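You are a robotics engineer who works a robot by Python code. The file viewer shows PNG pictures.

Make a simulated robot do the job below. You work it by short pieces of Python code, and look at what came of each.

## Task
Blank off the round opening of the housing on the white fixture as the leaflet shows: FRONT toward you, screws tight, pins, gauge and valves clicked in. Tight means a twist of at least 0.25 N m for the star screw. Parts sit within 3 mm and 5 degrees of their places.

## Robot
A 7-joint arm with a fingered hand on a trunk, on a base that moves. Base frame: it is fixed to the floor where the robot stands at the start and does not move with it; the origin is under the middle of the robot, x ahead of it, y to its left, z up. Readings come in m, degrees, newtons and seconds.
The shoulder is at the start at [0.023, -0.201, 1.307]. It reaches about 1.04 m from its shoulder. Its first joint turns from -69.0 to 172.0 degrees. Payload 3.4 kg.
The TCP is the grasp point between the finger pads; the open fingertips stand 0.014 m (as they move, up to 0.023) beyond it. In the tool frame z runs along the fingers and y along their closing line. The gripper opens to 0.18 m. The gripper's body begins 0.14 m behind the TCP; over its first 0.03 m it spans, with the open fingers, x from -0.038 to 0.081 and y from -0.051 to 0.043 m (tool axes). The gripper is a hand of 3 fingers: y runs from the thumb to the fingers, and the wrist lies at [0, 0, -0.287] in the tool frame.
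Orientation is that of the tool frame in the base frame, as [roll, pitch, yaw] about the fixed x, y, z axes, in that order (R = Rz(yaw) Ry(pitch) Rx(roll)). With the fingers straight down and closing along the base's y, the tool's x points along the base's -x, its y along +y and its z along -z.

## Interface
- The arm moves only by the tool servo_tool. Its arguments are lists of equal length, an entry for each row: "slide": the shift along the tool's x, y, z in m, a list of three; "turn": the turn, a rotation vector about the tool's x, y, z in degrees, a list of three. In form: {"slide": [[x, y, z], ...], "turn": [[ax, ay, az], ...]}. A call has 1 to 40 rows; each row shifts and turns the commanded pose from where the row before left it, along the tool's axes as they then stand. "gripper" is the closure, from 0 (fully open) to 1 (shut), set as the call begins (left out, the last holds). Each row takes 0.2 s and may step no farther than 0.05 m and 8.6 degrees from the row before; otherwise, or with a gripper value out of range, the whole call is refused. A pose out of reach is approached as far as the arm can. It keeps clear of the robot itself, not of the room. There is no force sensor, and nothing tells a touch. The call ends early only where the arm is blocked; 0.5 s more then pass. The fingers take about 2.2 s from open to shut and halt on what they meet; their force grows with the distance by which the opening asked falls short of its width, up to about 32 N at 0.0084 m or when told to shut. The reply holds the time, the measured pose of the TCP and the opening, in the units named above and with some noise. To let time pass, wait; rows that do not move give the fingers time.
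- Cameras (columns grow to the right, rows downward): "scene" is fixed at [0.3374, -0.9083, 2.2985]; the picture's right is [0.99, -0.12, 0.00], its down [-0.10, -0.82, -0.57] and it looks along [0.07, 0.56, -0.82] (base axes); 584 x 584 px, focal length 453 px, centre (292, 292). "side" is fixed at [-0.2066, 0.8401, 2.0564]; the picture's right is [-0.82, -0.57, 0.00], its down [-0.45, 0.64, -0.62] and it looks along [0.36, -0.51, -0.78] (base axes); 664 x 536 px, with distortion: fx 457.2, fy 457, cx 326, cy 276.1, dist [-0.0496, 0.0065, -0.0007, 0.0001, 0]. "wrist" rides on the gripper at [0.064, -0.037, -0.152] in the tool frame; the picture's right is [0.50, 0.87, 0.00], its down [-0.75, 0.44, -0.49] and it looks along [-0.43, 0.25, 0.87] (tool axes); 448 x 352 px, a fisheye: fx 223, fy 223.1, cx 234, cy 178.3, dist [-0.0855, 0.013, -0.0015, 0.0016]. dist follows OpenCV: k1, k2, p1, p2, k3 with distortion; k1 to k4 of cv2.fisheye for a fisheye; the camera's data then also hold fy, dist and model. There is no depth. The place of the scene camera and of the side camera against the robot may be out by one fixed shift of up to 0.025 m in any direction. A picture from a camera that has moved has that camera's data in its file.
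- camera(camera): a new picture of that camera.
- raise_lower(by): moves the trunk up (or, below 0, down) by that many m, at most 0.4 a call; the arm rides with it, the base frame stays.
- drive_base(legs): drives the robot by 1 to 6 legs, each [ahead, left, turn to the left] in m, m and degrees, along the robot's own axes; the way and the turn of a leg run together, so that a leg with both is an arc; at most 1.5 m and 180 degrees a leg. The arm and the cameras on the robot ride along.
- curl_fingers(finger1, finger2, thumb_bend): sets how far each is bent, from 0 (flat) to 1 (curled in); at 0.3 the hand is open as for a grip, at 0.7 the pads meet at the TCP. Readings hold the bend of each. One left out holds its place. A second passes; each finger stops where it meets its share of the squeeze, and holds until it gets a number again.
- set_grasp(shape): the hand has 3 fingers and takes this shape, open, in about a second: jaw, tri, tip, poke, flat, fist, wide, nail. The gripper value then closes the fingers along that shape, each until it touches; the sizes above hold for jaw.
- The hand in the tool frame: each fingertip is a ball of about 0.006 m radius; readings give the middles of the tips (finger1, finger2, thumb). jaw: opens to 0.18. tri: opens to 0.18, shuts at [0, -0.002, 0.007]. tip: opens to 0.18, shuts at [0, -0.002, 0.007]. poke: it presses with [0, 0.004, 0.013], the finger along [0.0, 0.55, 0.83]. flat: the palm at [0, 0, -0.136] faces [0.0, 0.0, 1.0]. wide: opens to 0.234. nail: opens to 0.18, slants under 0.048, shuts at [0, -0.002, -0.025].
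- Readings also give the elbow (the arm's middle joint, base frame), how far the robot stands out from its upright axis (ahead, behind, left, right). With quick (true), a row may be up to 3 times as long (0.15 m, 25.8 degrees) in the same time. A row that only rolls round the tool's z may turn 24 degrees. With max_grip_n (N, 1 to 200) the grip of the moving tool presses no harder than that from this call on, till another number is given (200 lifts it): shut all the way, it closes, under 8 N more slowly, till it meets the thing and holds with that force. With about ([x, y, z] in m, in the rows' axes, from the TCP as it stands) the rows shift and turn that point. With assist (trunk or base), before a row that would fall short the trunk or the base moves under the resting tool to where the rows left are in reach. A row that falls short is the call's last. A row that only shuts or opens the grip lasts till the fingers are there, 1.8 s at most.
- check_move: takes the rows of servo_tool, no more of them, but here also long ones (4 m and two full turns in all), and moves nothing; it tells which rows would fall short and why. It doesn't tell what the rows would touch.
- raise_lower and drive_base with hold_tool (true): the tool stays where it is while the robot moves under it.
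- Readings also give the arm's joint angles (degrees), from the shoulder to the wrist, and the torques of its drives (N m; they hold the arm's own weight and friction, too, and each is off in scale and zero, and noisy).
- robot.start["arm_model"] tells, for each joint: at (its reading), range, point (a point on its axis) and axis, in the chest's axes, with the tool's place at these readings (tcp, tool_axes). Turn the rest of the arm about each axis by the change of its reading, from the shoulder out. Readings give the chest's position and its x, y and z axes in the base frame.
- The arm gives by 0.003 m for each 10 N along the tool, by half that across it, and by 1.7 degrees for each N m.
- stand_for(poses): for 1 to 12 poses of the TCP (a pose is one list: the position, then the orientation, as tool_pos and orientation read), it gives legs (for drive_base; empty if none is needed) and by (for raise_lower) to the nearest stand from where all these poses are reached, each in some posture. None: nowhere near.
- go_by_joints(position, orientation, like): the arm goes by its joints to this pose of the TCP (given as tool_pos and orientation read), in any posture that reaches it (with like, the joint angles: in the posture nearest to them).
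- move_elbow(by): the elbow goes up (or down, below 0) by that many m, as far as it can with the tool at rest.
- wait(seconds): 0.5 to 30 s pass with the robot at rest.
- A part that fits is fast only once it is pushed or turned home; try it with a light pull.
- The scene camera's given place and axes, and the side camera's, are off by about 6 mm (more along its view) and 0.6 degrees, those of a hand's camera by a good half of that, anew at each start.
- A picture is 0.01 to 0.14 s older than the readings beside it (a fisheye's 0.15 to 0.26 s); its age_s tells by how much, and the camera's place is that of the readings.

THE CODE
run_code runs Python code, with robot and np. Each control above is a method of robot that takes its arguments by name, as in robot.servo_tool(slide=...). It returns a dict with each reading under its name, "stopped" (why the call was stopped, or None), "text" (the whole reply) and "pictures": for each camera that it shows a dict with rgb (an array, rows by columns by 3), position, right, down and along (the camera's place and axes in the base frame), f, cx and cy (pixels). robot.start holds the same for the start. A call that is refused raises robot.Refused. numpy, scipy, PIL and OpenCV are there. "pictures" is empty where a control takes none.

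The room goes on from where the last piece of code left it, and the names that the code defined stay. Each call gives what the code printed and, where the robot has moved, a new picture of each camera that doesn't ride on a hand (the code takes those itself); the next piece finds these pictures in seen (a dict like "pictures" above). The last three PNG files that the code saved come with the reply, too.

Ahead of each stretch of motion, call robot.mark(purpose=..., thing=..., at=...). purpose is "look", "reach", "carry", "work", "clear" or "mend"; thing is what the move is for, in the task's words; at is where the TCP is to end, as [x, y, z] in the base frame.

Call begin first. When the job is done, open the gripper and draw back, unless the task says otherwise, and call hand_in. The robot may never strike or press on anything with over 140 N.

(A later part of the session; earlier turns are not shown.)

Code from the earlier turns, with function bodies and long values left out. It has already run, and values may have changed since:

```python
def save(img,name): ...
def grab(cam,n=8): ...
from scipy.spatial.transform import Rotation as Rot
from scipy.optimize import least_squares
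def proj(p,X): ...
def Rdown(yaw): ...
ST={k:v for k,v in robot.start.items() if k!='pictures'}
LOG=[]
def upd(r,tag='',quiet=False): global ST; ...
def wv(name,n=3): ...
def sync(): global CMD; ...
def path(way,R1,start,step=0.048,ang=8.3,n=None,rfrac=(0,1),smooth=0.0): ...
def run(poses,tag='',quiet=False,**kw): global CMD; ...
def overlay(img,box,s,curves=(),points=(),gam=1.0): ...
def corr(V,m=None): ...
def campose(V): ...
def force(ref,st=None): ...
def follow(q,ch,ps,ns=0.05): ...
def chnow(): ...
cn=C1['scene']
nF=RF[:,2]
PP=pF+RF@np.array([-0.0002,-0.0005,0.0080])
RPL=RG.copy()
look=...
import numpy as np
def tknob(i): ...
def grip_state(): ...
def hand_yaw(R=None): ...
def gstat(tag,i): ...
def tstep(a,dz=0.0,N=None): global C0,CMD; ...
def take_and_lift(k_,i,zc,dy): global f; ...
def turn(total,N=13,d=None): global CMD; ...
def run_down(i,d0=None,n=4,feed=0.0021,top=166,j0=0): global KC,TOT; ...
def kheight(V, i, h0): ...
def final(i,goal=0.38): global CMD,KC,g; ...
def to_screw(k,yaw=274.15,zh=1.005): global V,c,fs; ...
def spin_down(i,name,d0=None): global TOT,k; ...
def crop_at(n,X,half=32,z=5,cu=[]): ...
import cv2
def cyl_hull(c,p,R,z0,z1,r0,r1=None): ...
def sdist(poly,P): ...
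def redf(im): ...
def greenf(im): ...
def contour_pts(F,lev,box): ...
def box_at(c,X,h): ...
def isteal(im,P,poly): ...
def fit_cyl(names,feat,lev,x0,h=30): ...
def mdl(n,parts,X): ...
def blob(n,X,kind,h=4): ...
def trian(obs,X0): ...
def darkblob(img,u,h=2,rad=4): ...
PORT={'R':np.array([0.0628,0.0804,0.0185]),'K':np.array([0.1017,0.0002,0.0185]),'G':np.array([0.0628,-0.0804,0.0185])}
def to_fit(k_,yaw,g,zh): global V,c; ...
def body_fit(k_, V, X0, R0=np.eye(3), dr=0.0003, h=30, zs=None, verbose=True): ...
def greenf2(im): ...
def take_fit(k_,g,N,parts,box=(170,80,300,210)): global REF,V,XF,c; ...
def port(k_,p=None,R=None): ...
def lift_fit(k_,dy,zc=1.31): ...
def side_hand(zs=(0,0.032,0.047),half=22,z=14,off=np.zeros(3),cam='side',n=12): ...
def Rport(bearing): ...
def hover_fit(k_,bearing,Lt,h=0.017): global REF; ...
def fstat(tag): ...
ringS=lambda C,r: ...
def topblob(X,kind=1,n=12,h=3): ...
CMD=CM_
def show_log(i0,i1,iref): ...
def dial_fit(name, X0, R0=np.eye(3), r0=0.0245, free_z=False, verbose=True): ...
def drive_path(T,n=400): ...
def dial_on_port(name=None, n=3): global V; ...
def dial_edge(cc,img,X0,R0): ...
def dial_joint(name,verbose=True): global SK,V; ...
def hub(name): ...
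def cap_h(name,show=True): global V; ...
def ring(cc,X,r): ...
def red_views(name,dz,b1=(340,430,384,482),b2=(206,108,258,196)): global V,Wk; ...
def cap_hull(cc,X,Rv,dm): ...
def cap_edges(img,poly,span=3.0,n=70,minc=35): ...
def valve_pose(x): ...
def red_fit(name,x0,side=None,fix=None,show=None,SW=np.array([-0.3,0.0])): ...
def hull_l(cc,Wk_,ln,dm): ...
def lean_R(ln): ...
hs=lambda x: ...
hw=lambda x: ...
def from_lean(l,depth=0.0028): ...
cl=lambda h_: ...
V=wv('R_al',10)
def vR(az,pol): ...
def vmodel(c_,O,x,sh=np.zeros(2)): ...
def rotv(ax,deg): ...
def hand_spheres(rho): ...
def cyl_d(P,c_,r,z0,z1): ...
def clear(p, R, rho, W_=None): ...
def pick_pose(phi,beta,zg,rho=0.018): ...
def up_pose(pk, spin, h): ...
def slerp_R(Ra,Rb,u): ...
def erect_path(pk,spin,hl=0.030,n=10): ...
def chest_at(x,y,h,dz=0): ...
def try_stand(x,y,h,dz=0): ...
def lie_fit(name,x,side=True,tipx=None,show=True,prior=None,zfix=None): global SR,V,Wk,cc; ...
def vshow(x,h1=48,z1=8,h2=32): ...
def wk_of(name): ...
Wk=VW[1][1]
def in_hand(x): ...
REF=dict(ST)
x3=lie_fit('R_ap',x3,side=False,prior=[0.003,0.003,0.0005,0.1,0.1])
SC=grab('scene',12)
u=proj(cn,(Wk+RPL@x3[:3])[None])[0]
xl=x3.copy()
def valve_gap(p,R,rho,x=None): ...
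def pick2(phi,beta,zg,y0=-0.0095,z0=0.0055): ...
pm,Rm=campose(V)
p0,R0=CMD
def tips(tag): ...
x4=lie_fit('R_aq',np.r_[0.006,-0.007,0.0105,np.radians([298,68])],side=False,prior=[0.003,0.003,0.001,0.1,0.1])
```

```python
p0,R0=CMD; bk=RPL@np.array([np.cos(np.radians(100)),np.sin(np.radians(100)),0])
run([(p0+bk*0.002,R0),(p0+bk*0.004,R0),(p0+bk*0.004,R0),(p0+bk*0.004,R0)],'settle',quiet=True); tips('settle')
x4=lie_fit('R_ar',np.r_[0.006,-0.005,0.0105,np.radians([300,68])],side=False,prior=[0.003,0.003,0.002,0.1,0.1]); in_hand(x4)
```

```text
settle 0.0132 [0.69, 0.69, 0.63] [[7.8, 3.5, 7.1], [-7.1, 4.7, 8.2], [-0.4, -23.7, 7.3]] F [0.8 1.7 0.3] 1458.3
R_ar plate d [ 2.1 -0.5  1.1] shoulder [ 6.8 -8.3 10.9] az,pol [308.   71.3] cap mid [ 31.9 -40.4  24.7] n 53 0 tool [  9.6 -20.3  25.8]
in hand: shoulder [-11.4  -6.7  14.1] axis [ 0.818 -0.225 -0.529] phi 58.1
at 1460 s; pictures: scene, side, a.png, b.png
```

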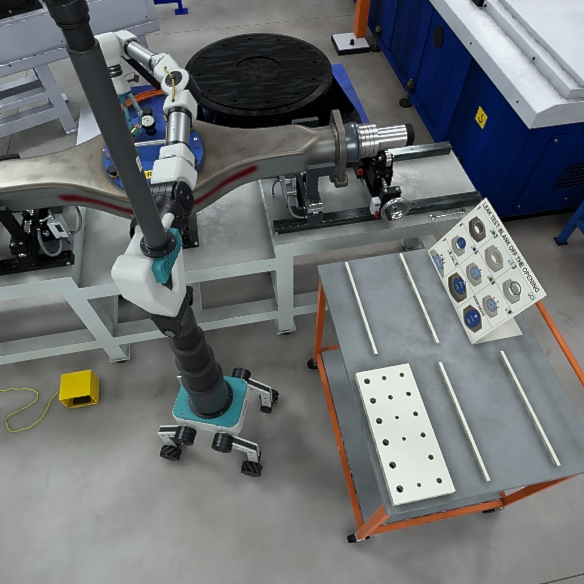

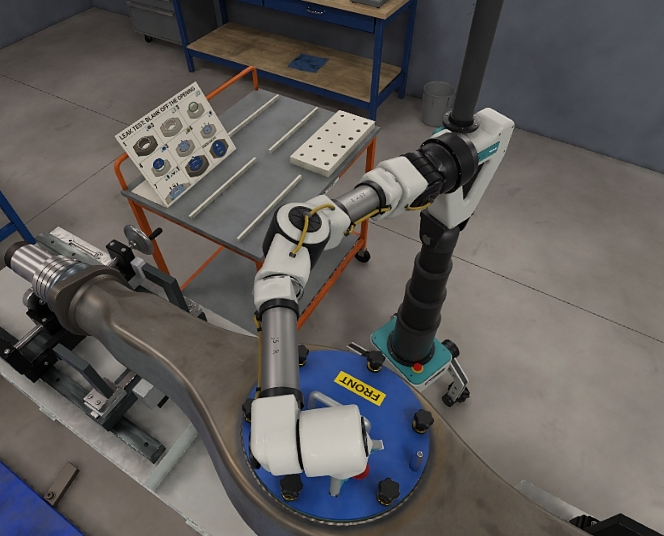

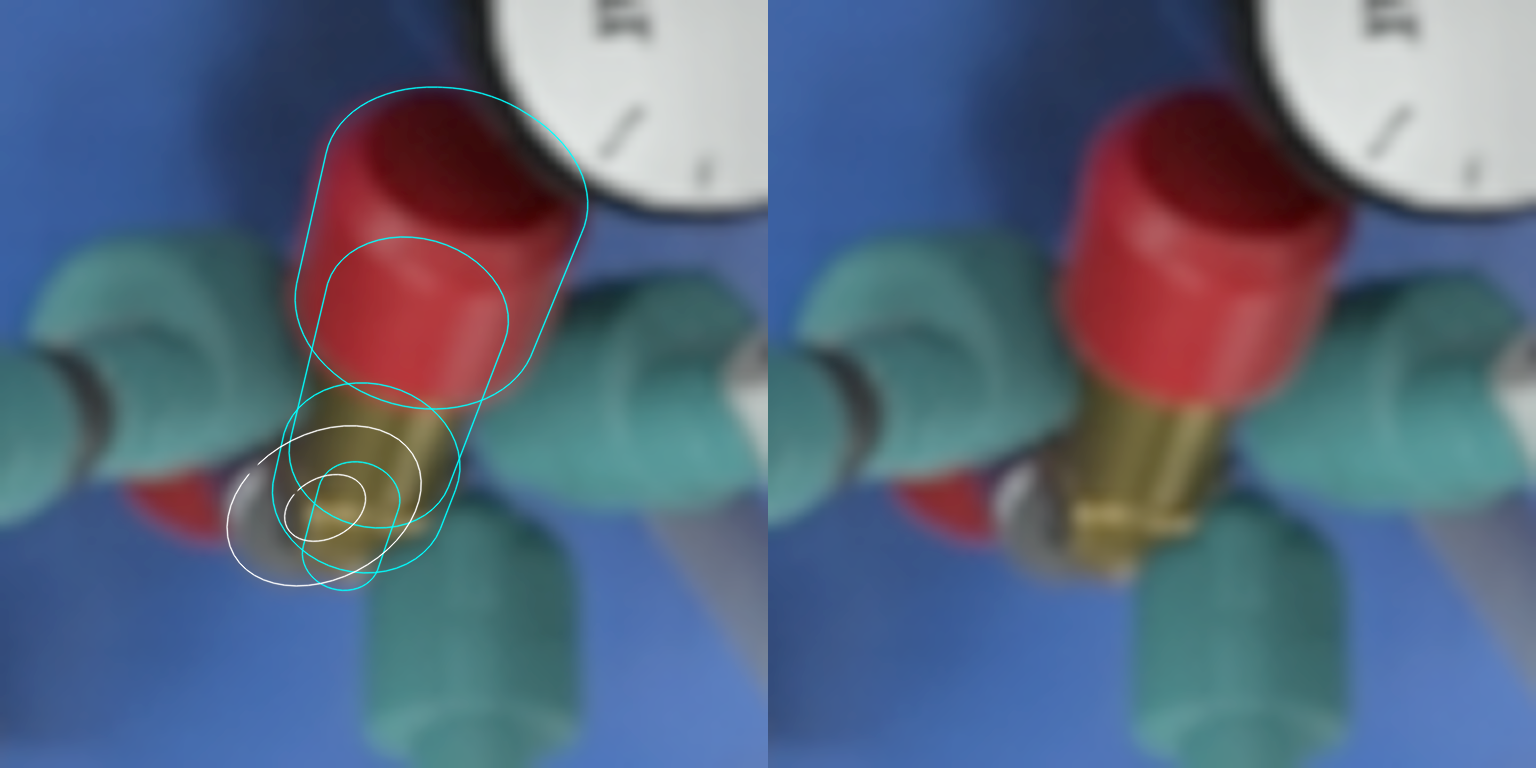

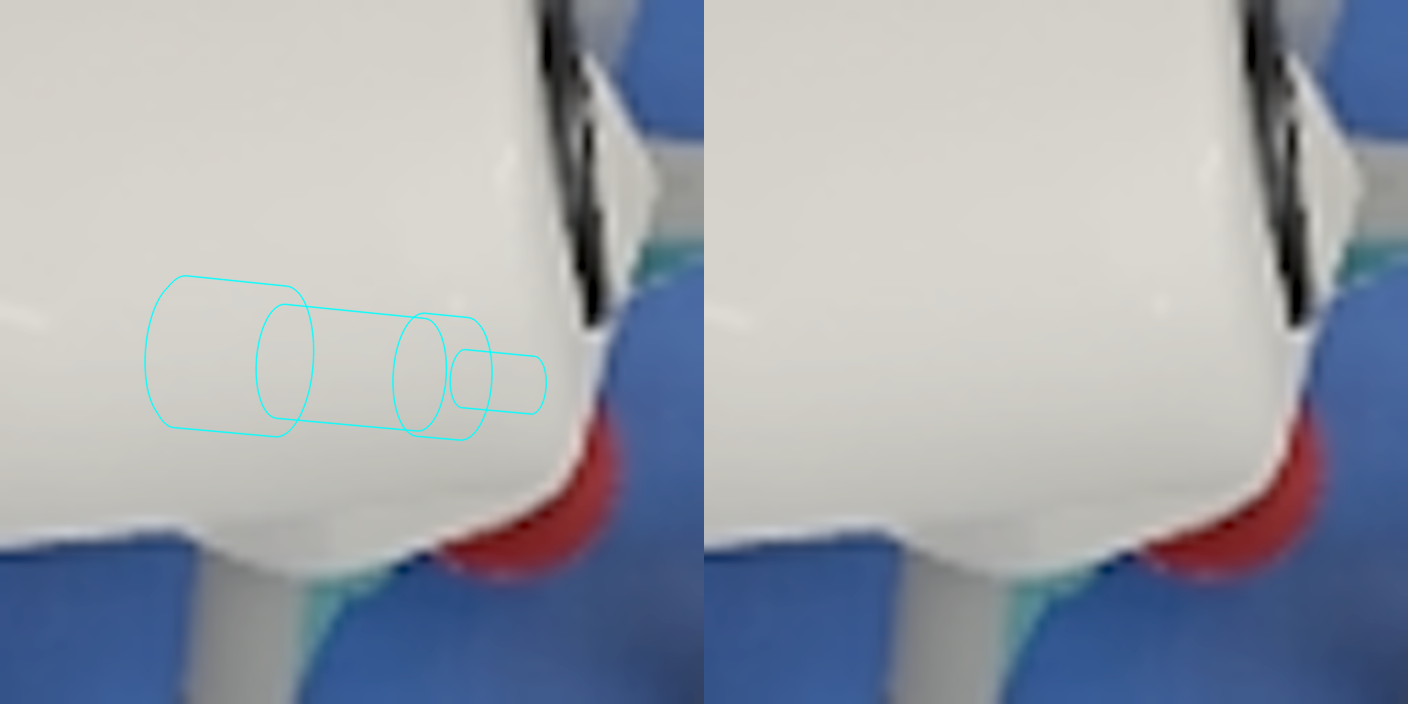

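```python
p0,R0=CMD; run([(p0+bk*0.001,R0)],'settle',quiet=True,max_grip_n=10)
upd(robot.curl_fingers(finger1=0.70,finger2=0.70,thumb_bend=0.66),'curl',True); tips('firm')
x4=lie_fit('R_as',x4,side=False,prior=[0.003,0.003,0.002,0.1,0.1]); in_hand(x4)
```

```text
firm 0.0071 [0.7, 0.7, 0.65] [[6.8, 3.0, 6.5], [-5.6, 2.8, 6.6], [0.7, -18.5, 8.4]] F [ 7.8 11.3  6.3] 1465.2
R_as plate d [1.8 0.6 1.7] shoulder [ 8.6 -9.8  9.9] az,pol [310.4  76.4] cap mid [ 35.6 -41.6  20. ] n 50 0 tool [ 12.2 -15.5  30.2]
in hand: shoulder [-5.  -7.  19.5] axis [ 0.822 -0.308 -0.479] phi 61.4
at 1466 s; pictures: scene, side, a.png, b.png
```

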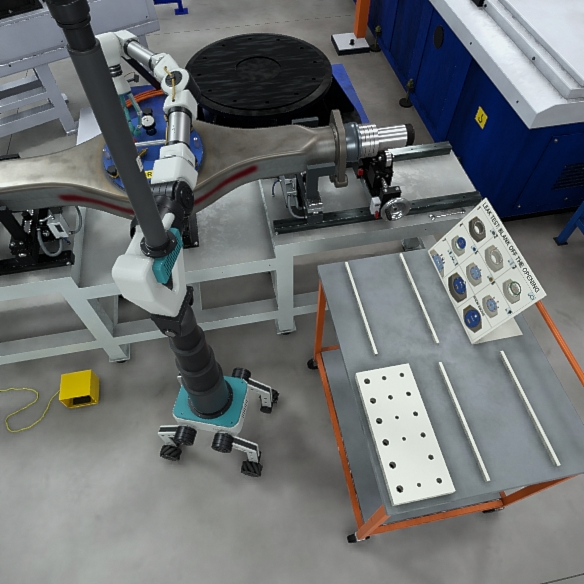

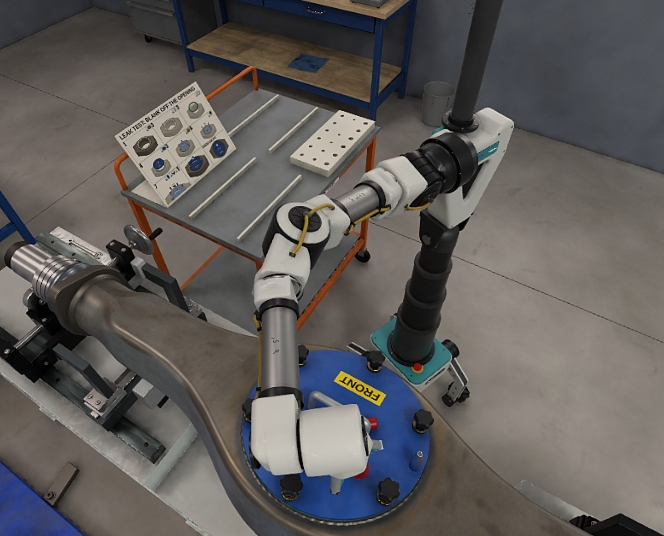

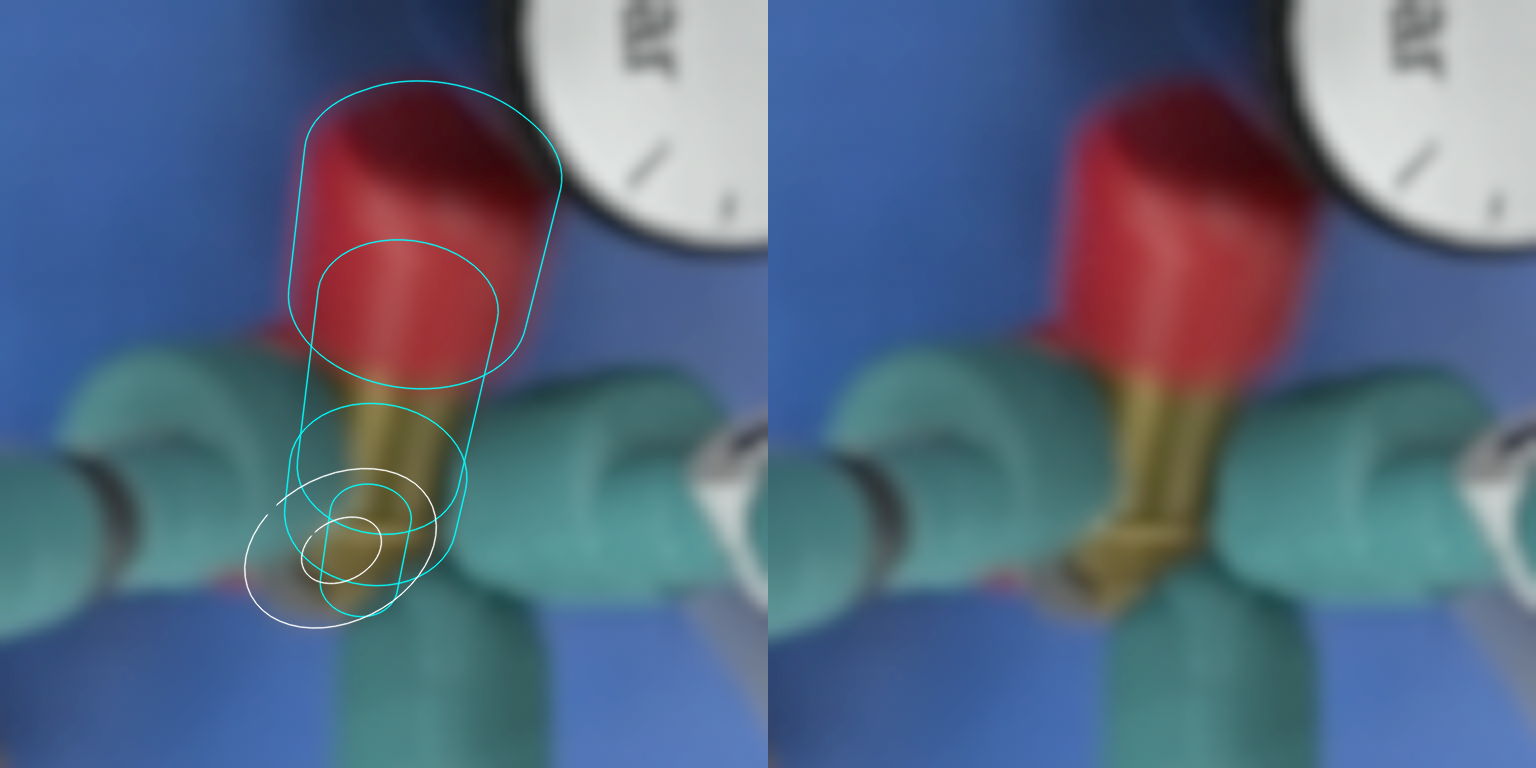

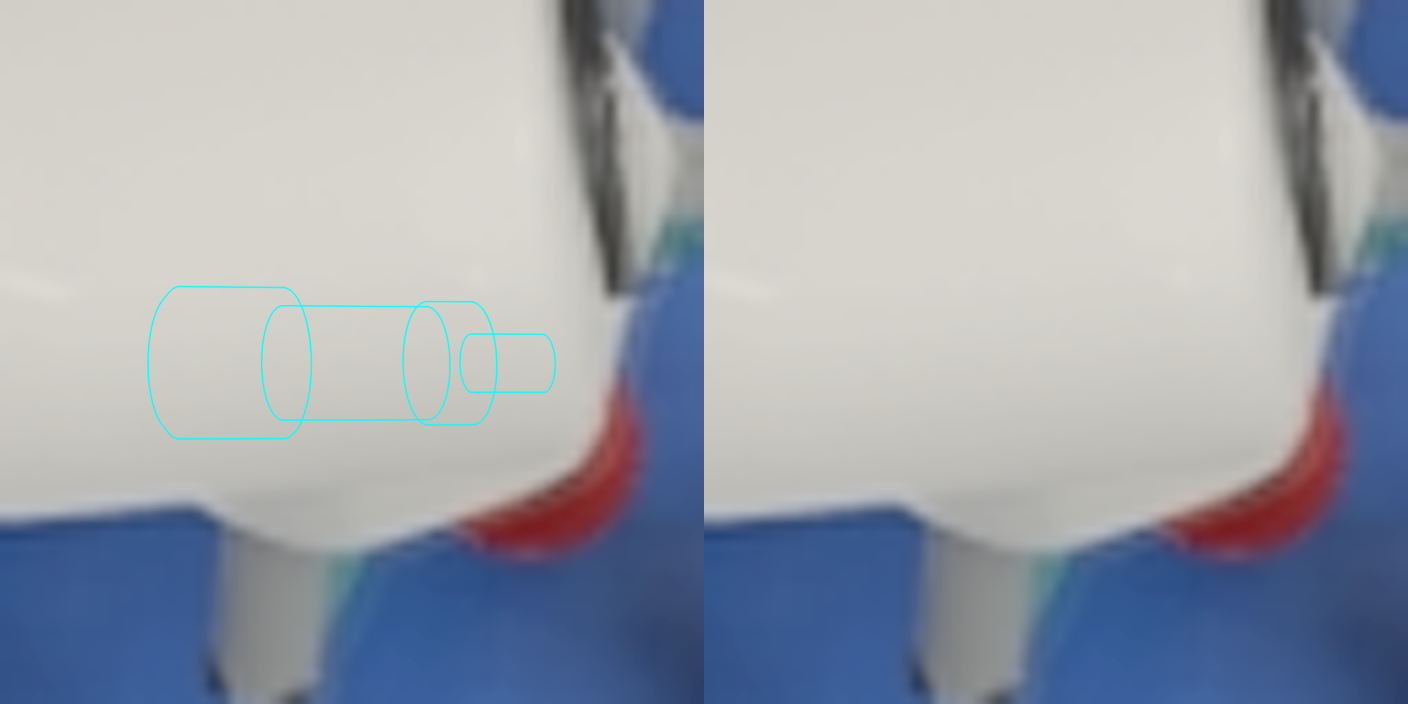

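```python
V=wv('R_at',6); cc=corr(V); SR=grab('side',8); SC=grab('scene',8)
save(overlay(V['rgb'],(0,0,448,352),2,[],gam=0.8),'a.png')
save(overlay(SR['rgb'],(300,340,460,500),6,[],gam=0.7),'b.png')
save(overlay(SC['rgb'],(0,80,260,480),3,[],gam=0.8),'c.png')
```

```text
at 1470 s; pictures: a.png, b.png, c.png
```

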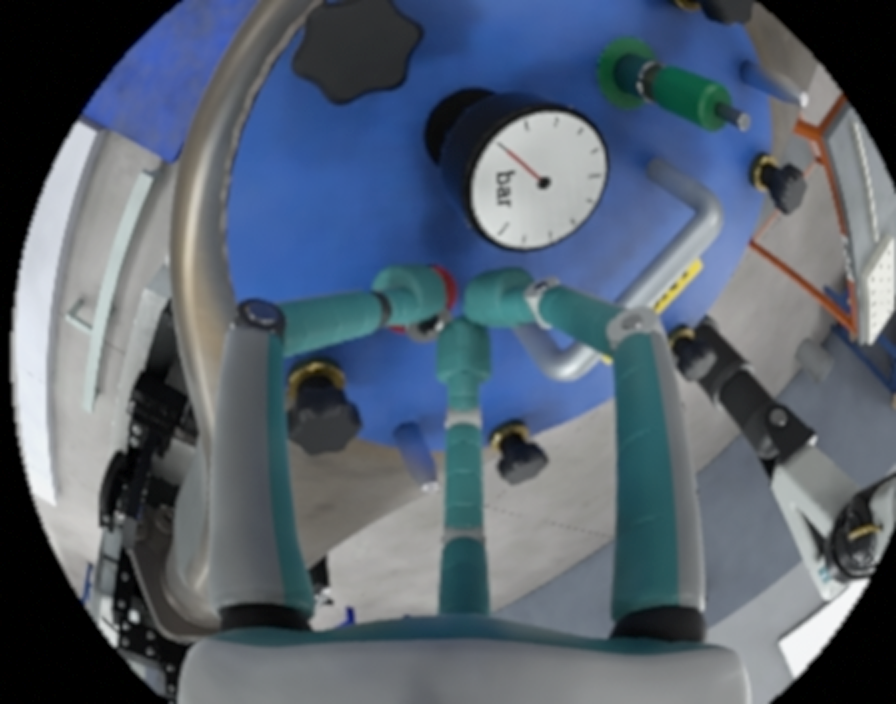

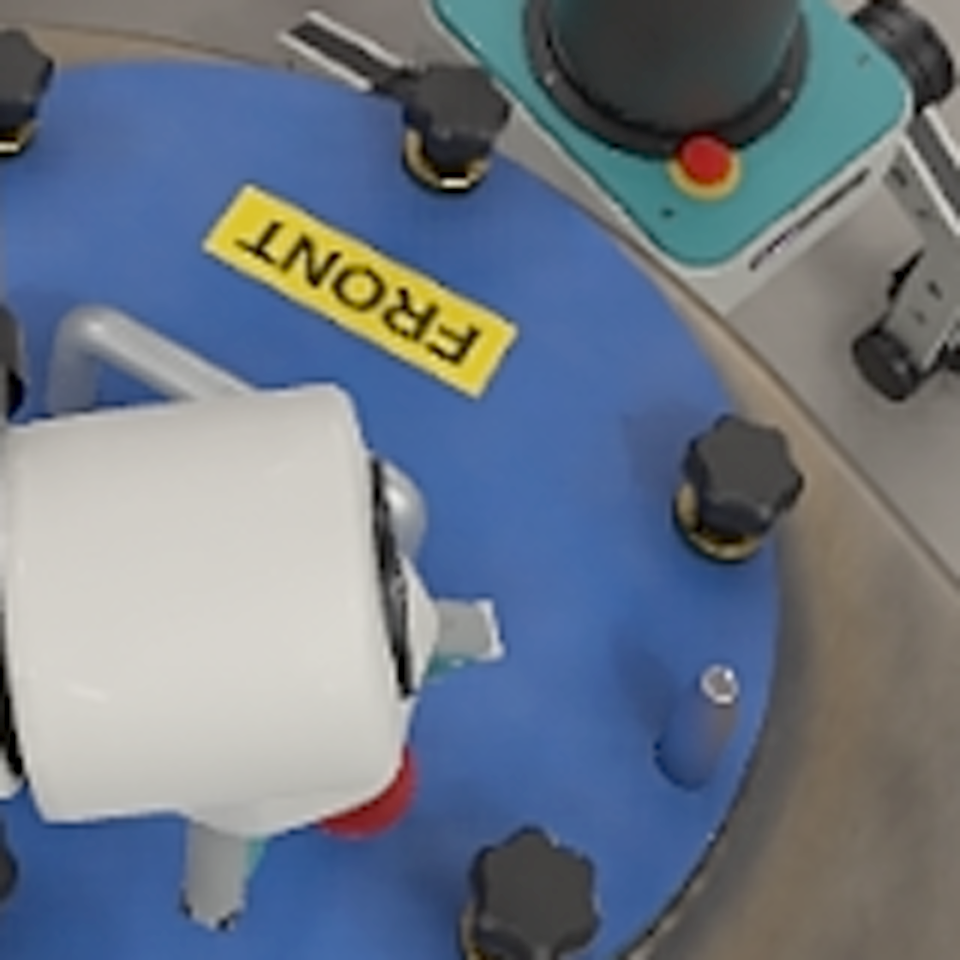

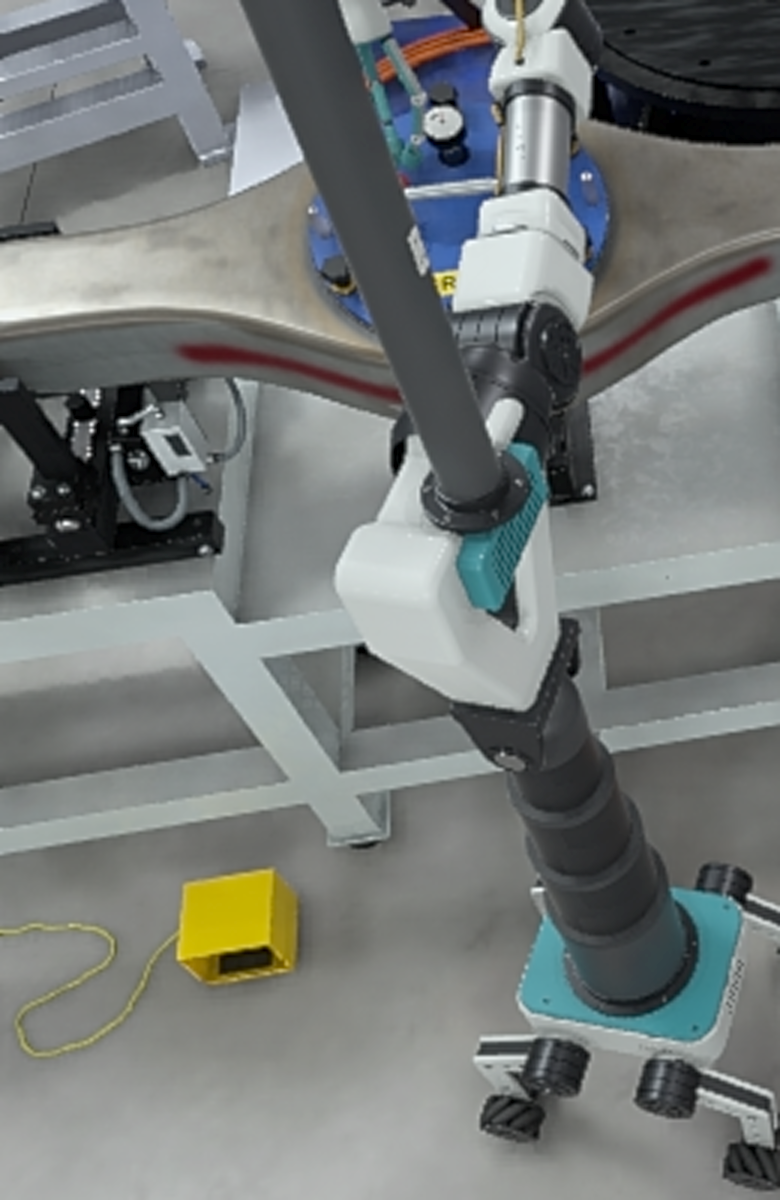

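```python
SR=grab('side',10); SC=grab('scene',10); V=wv('R_at',8)
for nm,im in (('side',SR['f32']),('scene',SC['f32']),('wrist',V['f32'])):
    m=((im[...,0]-im[...,1]>45)&(im[...,0]-im[...,2]>35)&(im[...,1]<0.55*im[...,0])&(im[...,2]>0.7*im[...,1])).astype(np.uint8)
    n_,lab,st_,ce=cv2.connectedComponentsWithStats(m); print(nm,[(ce[i].round(0).tolist(),int(st_[i,4])) for i in range(1,n_)])
save(overlay(SC['rgb'],(0,0,584,584),2,[],gam=0.8),'a.png'); save(overlay(SR['rgb'],(0,0,664,536),2,[],gam=0.7),'b.png')
```

```text
side [([256.0, 75.0], 1), ([417.0, 365.0], 31), ([362.0, 474.0], 69)]
scene [([369.0, 0.0], 2), ([368.0, 8.0], 2), ([367.0, 15.0], 1), ([148.0, 91.0], 2), ([152.0, 90.0], 2), ([142.0, 93.0], 2), ([146.0, 92.0], 2), ([161.0, 93.0], 1), ([137.0, 95.0], 1), ([140.0, 94.0], 1), ([152.0, 96.0], 4), ([135.0, 96.0], 1), ([135.0, 99.0], 1), ([128.0, 100.0], 1), ([138.0, 101.0], 1), ([128.0, 106.0], 1), ([242.0, 173.0], 59), ([360.0, 172.0], 20), ([69.0, 198.0], 3), ([376.0, 215.0], 9)]
wrist [([225.0, 146.0], 17), ([425.0, 158.0], 1), ([422.0, 162.0], 4)]
at 1470 s; pictures: a.png, b.png
```

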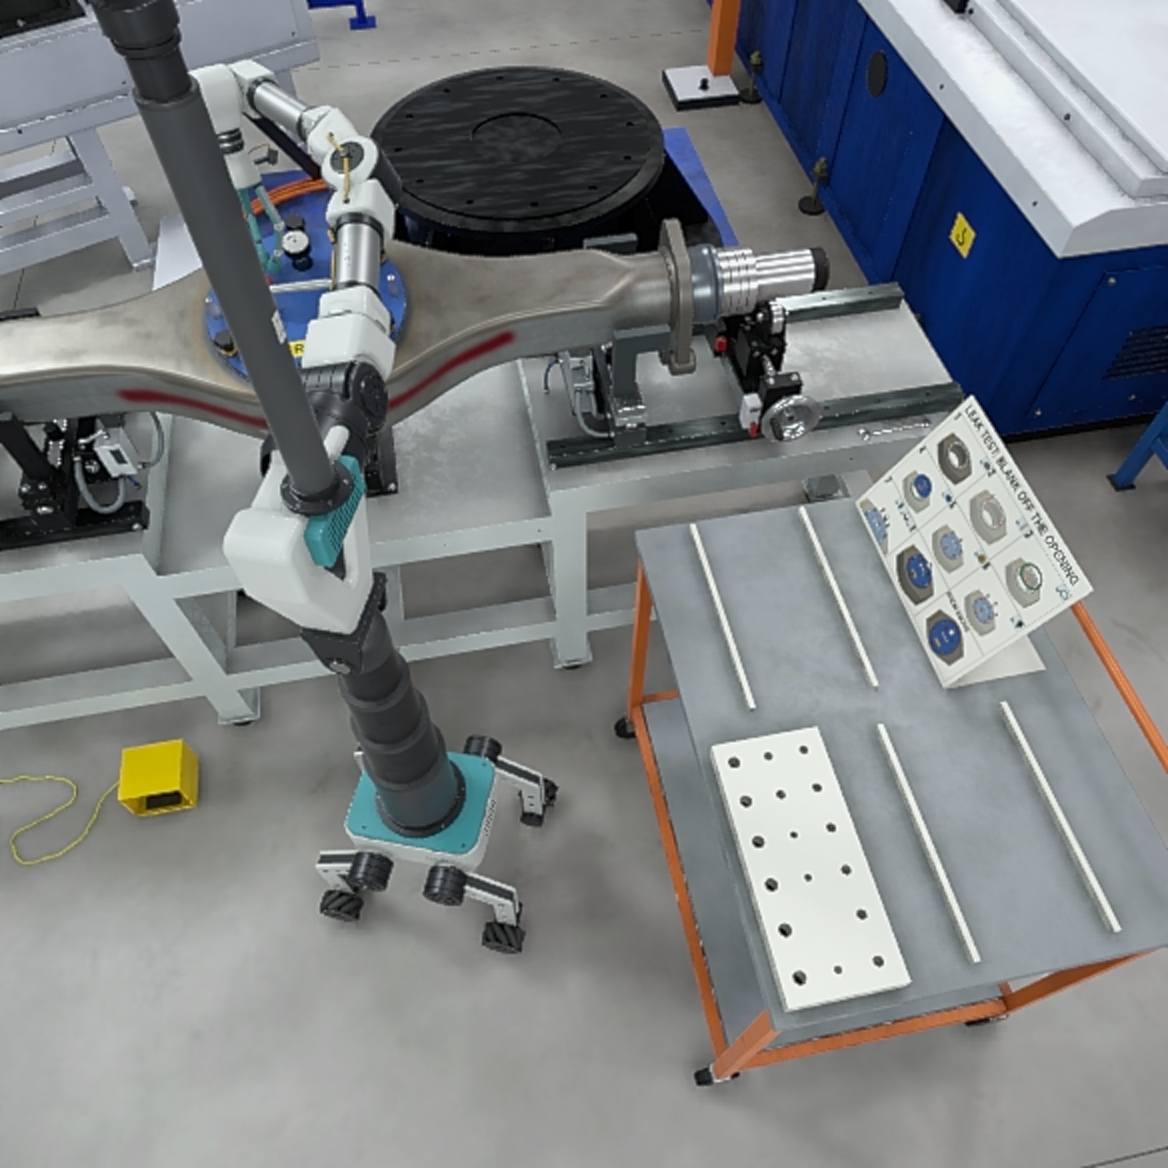

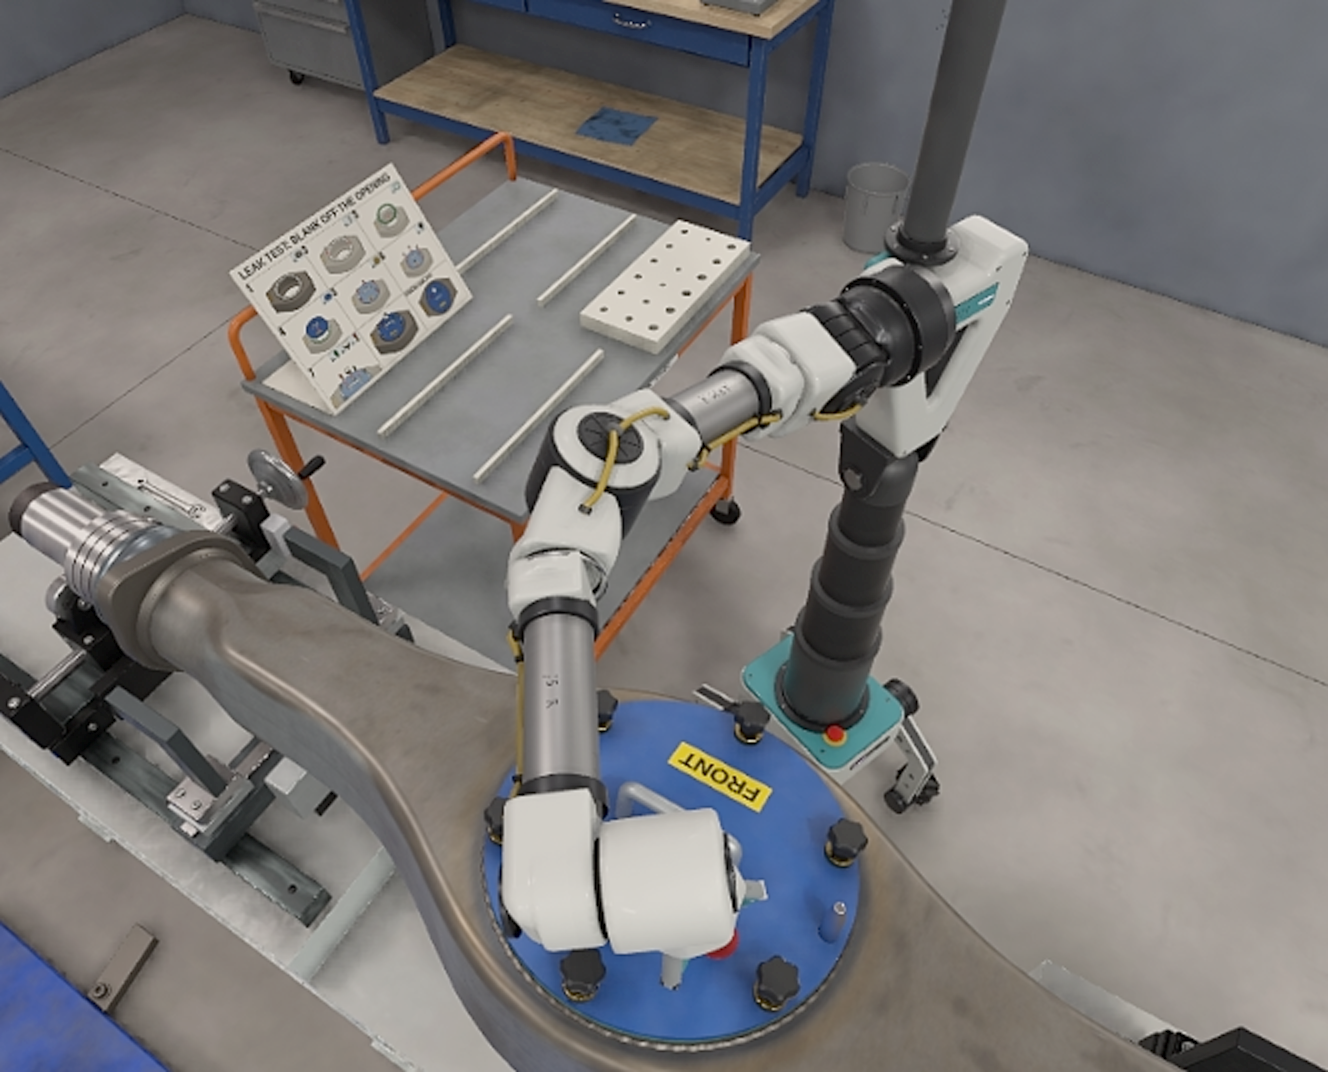

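```python
SC=grab('scene',24); SR=grab('side',24)
save(overlay(SC['rgb'],(60,190,300,490),4,[],gam=0.7),'a.png'); save(overlay(SR['rgb'],(290,290,520,450),5,[],gam=0.65),'b.png')
def floor_pt(c_,u,z=0):
    s=least_squares(lambda X:proj(c_,np.array([[X[0],X[1],z]]))[0]-np.array(u),[0,0]); return s.x.round(3)
for nm,u in (('leg L foot',(119,358)),('leg R foot',(286,330))): print(nm,floor_pt(cn,u,0.02))
for z in (0.5,0.6,0.7): print(z,'table front L,R',floor_pt(cn,(80,287),z),floor_pt(cn,(277,257),z))
```

```text
leg L foot [-0.49  0.31]
leg R foot [0.45  0.376]
0.5 table front L,R [-0.539  0.464] [0.429 0.533]
0.6 table front L,R [-0.49   0.388] [0.424 0.453]
0.7 table front L,R [-0.441  0.312] [0.419 0.374]
at 1470 s; pictures: a.png, b.png
```

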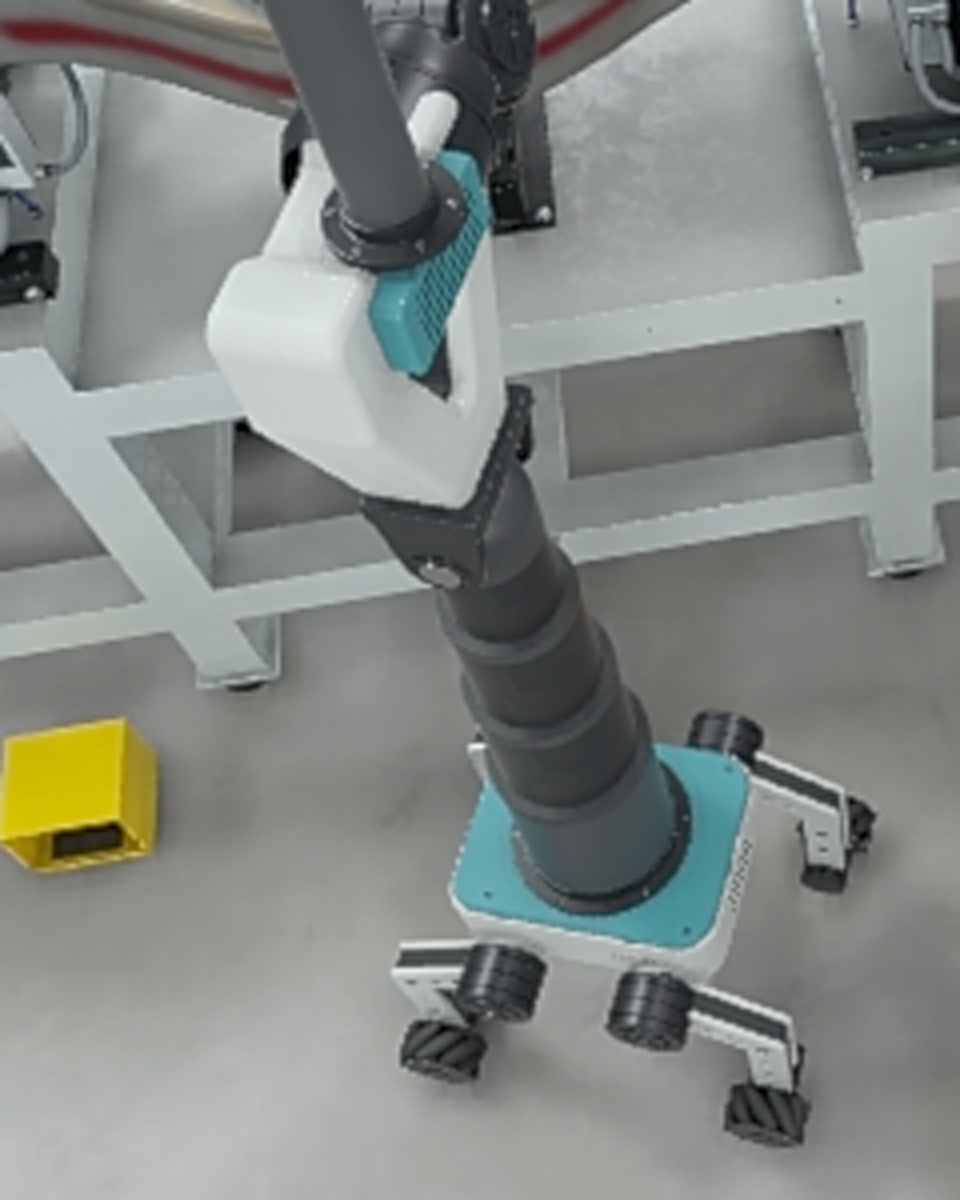

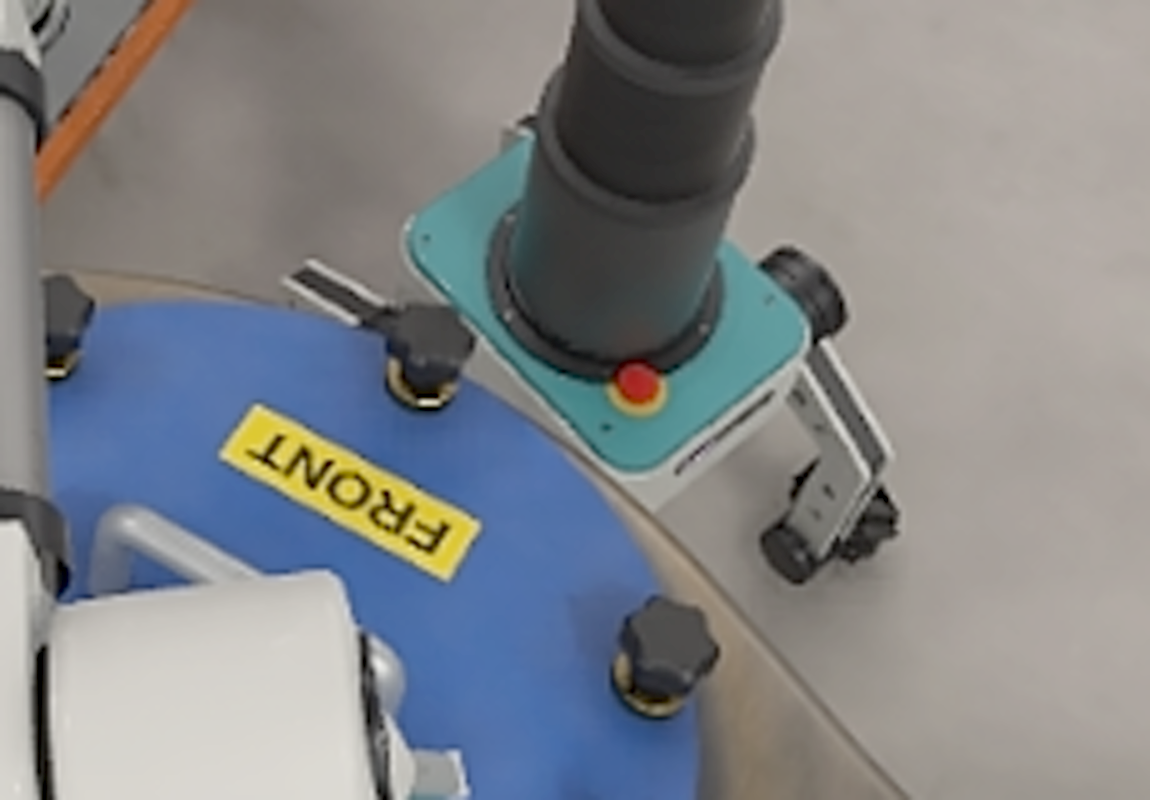

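```python
import inspect
from PIL import Image
S=grab('scene',8); D=grab('side',8); Wv=wv('srch0',3)
Image.fromarray(S['rgb']).resize((1168,1168),Image.LANCZOS).save('s.png')
Image.fromarray(D['rgb']).resize((1328,1072),Image.LANCZOS).save('d.png')
Image.fromarray(Wv['rgb']).resize((896,704),Image.LANCZOS).save('w.png')
print(PP,RPL,port('R'),nF)
print(PORT)
```

```text
[-0.0259  0.5674  1.1692] [[-0.0711 -0.9973  0.0169]
 [ 0.9732 -0.0731 -0.2181]
 [ 0.2188  0.0009  0.9758]] [-0.1102  0.6186  1.2011] [ 0.0169 -0.2181  0.9758]
{'R': array([0.0628, 0.0804, 0.0185]), 'K': array([0.1017, 0.0002, 0.0185]), 'G': array([ 0.0628, -0.0804,  0.0185])}
at 1470 s; pictures: s.png, d.png, w.png
```

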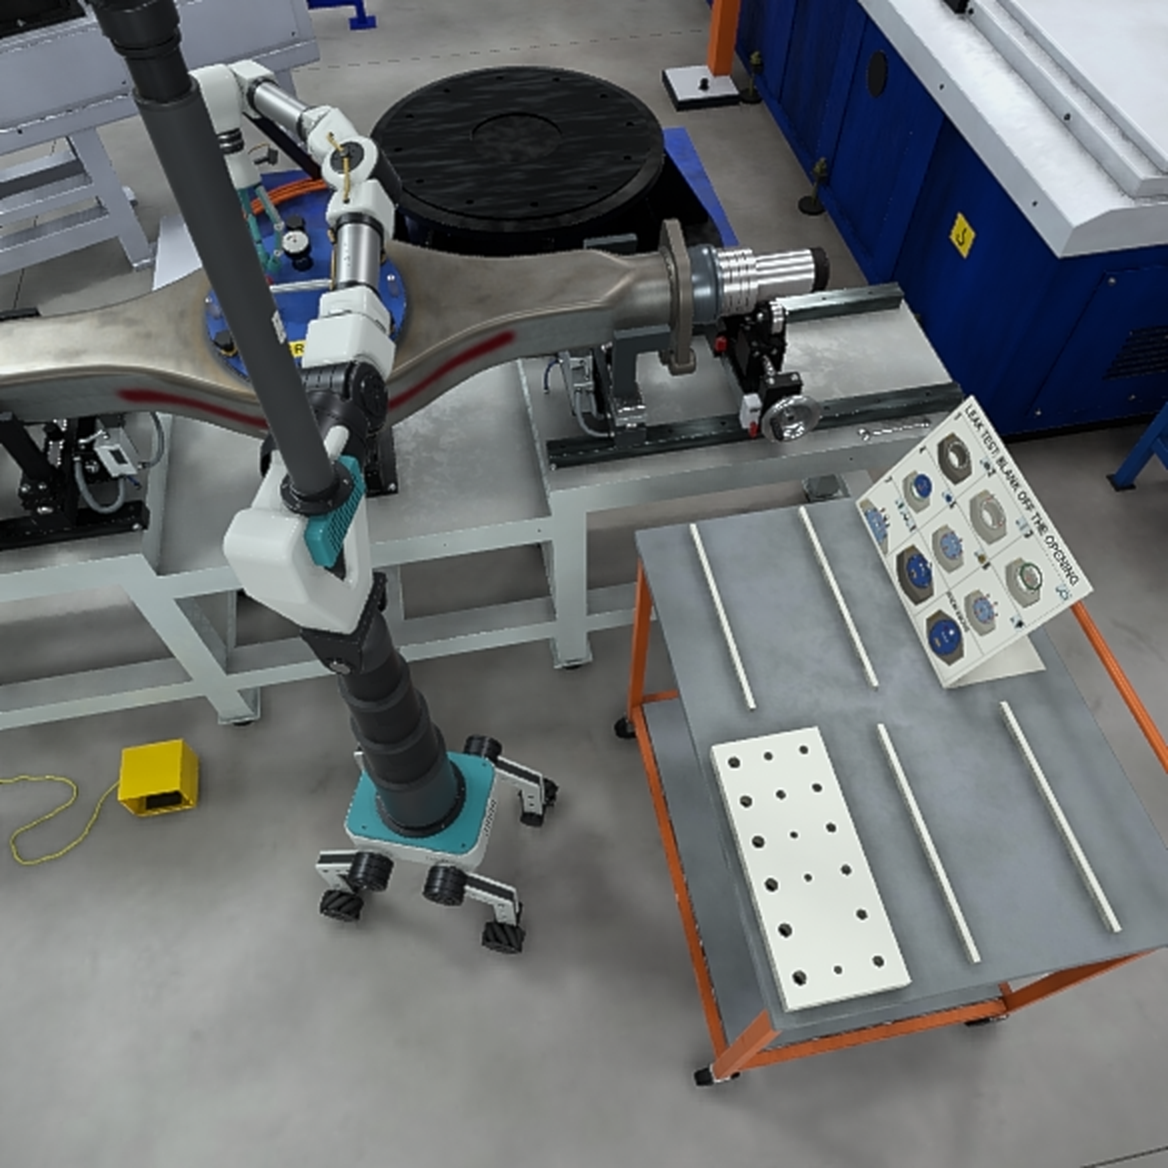

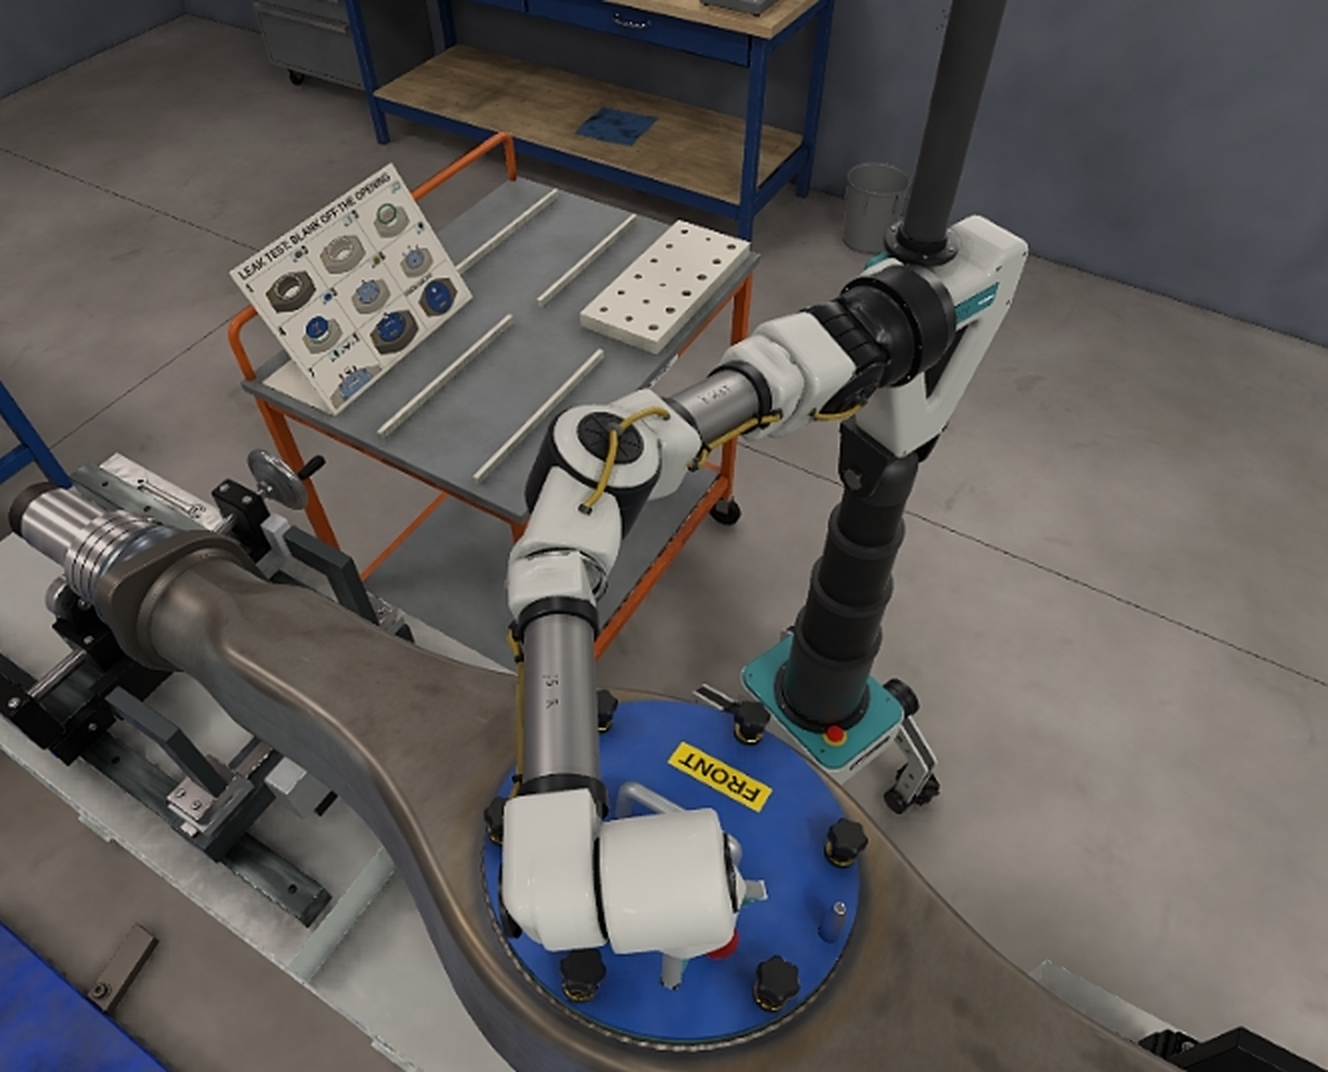

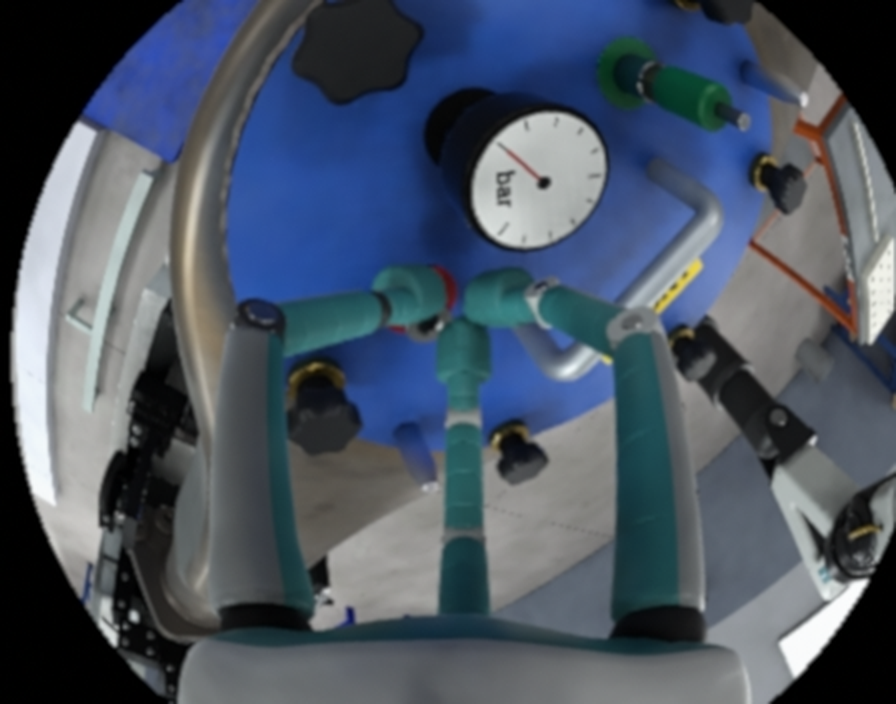

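```python
for u in [(345,830),(365,770),(340,690),(315,640),(500,770),(445,740),(410,680),(385,610)]:
    print(u,floor_pt(cn,(u[0]/2,u[1]/2),0.01))
sync()
p,R=CMD
q=np.array(ST['joint angles']); ch=chnow()
for yaw in (15,45,75,105):
  for tgt in [(-0.20,0.22,1.30),(-0.25,0.20,1.25),(-0.30,0.15,1.2)]:
    ps=path([p+nF*0.10,(-0.13,0.42,1.33),tgt],Rdown(yaw),CMD,smooth=0.05,rfrac=(0.15,1))
    qe,m,e,Q=follow(q,ch,ps)
    print(yaw,tgt,len(ps),qe.round(),round(m),round(e,4))
```

```text
(345, 830) [-0.187 -0.048]
(365, 770) [-0.139  0.112]
(340, 690) [-0.213  0.363]
(315, 640) [-0.292  0.538]
(500, 770) [0.221 0.069]
(445, 740) [0.077 0.174]
(410, 680) [-0.016  0.372]
(385, 610) [-0.088  0.619]
15 (-0.2, 0.22, 1.3) 12 [ -5. 133.  15. 119. -48.  76.  89.] 8 0.0
15 (-0.25, 0.2, 1.25) 13 [-20. 137.  22. 116. -51.  68.  94.] 8 0.0
15 (-0.3, 0.15, 1.2) 14 [-35. 144.  32. 112. -54.  62. 102.] 3 0.0
45 (-0.2, 0.22, 1.3) 12 [ -6. 132.  17. 118. -50.  77.  60.] 8 0.0
45 (-0.25, 0.2, 1.25) 13 [-21. 136.  24. 116. -52.  69.  65.] 8 0.0
45 (-0.3, 0.15, 1.2) 14 [-35. 143.  33. 112. -55.  63.  73.] 4 0.0
75 (-0.2, 0.22, 1.3) 12 [ -7. 130.  19. 118. -51.  78.  31.] 8 0.0
75 (-0.25, 0.2, 1.25) 13 [-22. 134.  26. 116. -53.  71.  36.] 8 0.0
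75 (-0.3, 0.15, 1.2) 14 [-36. 142.  35. 112. -56.  64.  43.] 5 0.0
105 (-0.2, 0.22, 1.3) 15 [ -8. 129.  20. 118. -52.  79.   2.] 8 0.0
105 (-0.25, 0.2, 1.25) 15 [-23. 133.  27. 116. -55.  72.   7.] 8 0.0
105 (-0.3, 0.15, 1.2) 15 [-37. 141.  36. 112. -57.  65.  14.] 6 0.0
at 1470 s; pictures: none, as the robot has not moved
```

```python
tgt=np.array([-0.25,0.19,1.25])
robot.mark(purpose='mend',thing='fallen red valve',at=list(map(float,tgt)))
sync(); p,R=CMD
run([(p+nF*0.02,R),(p+nF*0.06,R),(p+nF*0.10,R)],'off',quiet=True)
ps=path([(-0.13,0.42,1.33),tgt],Rdown(120),CMD,smooth=0.06)
run(ps,'look for valve',gripper=0.55,max_grip_n=10)
V=look('srch1',4)
Image.fromarray(V['rgb']).resize((1344,1056),Image.LANCZOS).save('w.png')
```

```text
[look for valve] t=1475.7 stop=None pos=[-0.2434, 0.1901, 1.2488] ori=[179.7, 0.5, 119.6] w=0.0803 base=[0.0622, -0.1308, 162.6]
    q=[-23.3, 134.5, 28.6, 116.7, -53.7, 71.8, -6.2] tau=[12.56, 6.52, 5.03, -4.15, 0.44, 0.16, 0.19] chestz=1.3862
    tips=[[0.0401, 0.0224, 0.0086], [-0.0398, 0.0231, 0.0074], [0.0004, -0.0463, 0.0065]] bend=[0.52, 0.52, 0.52]
at 1476 s; pictures: scene, side, w.png
```

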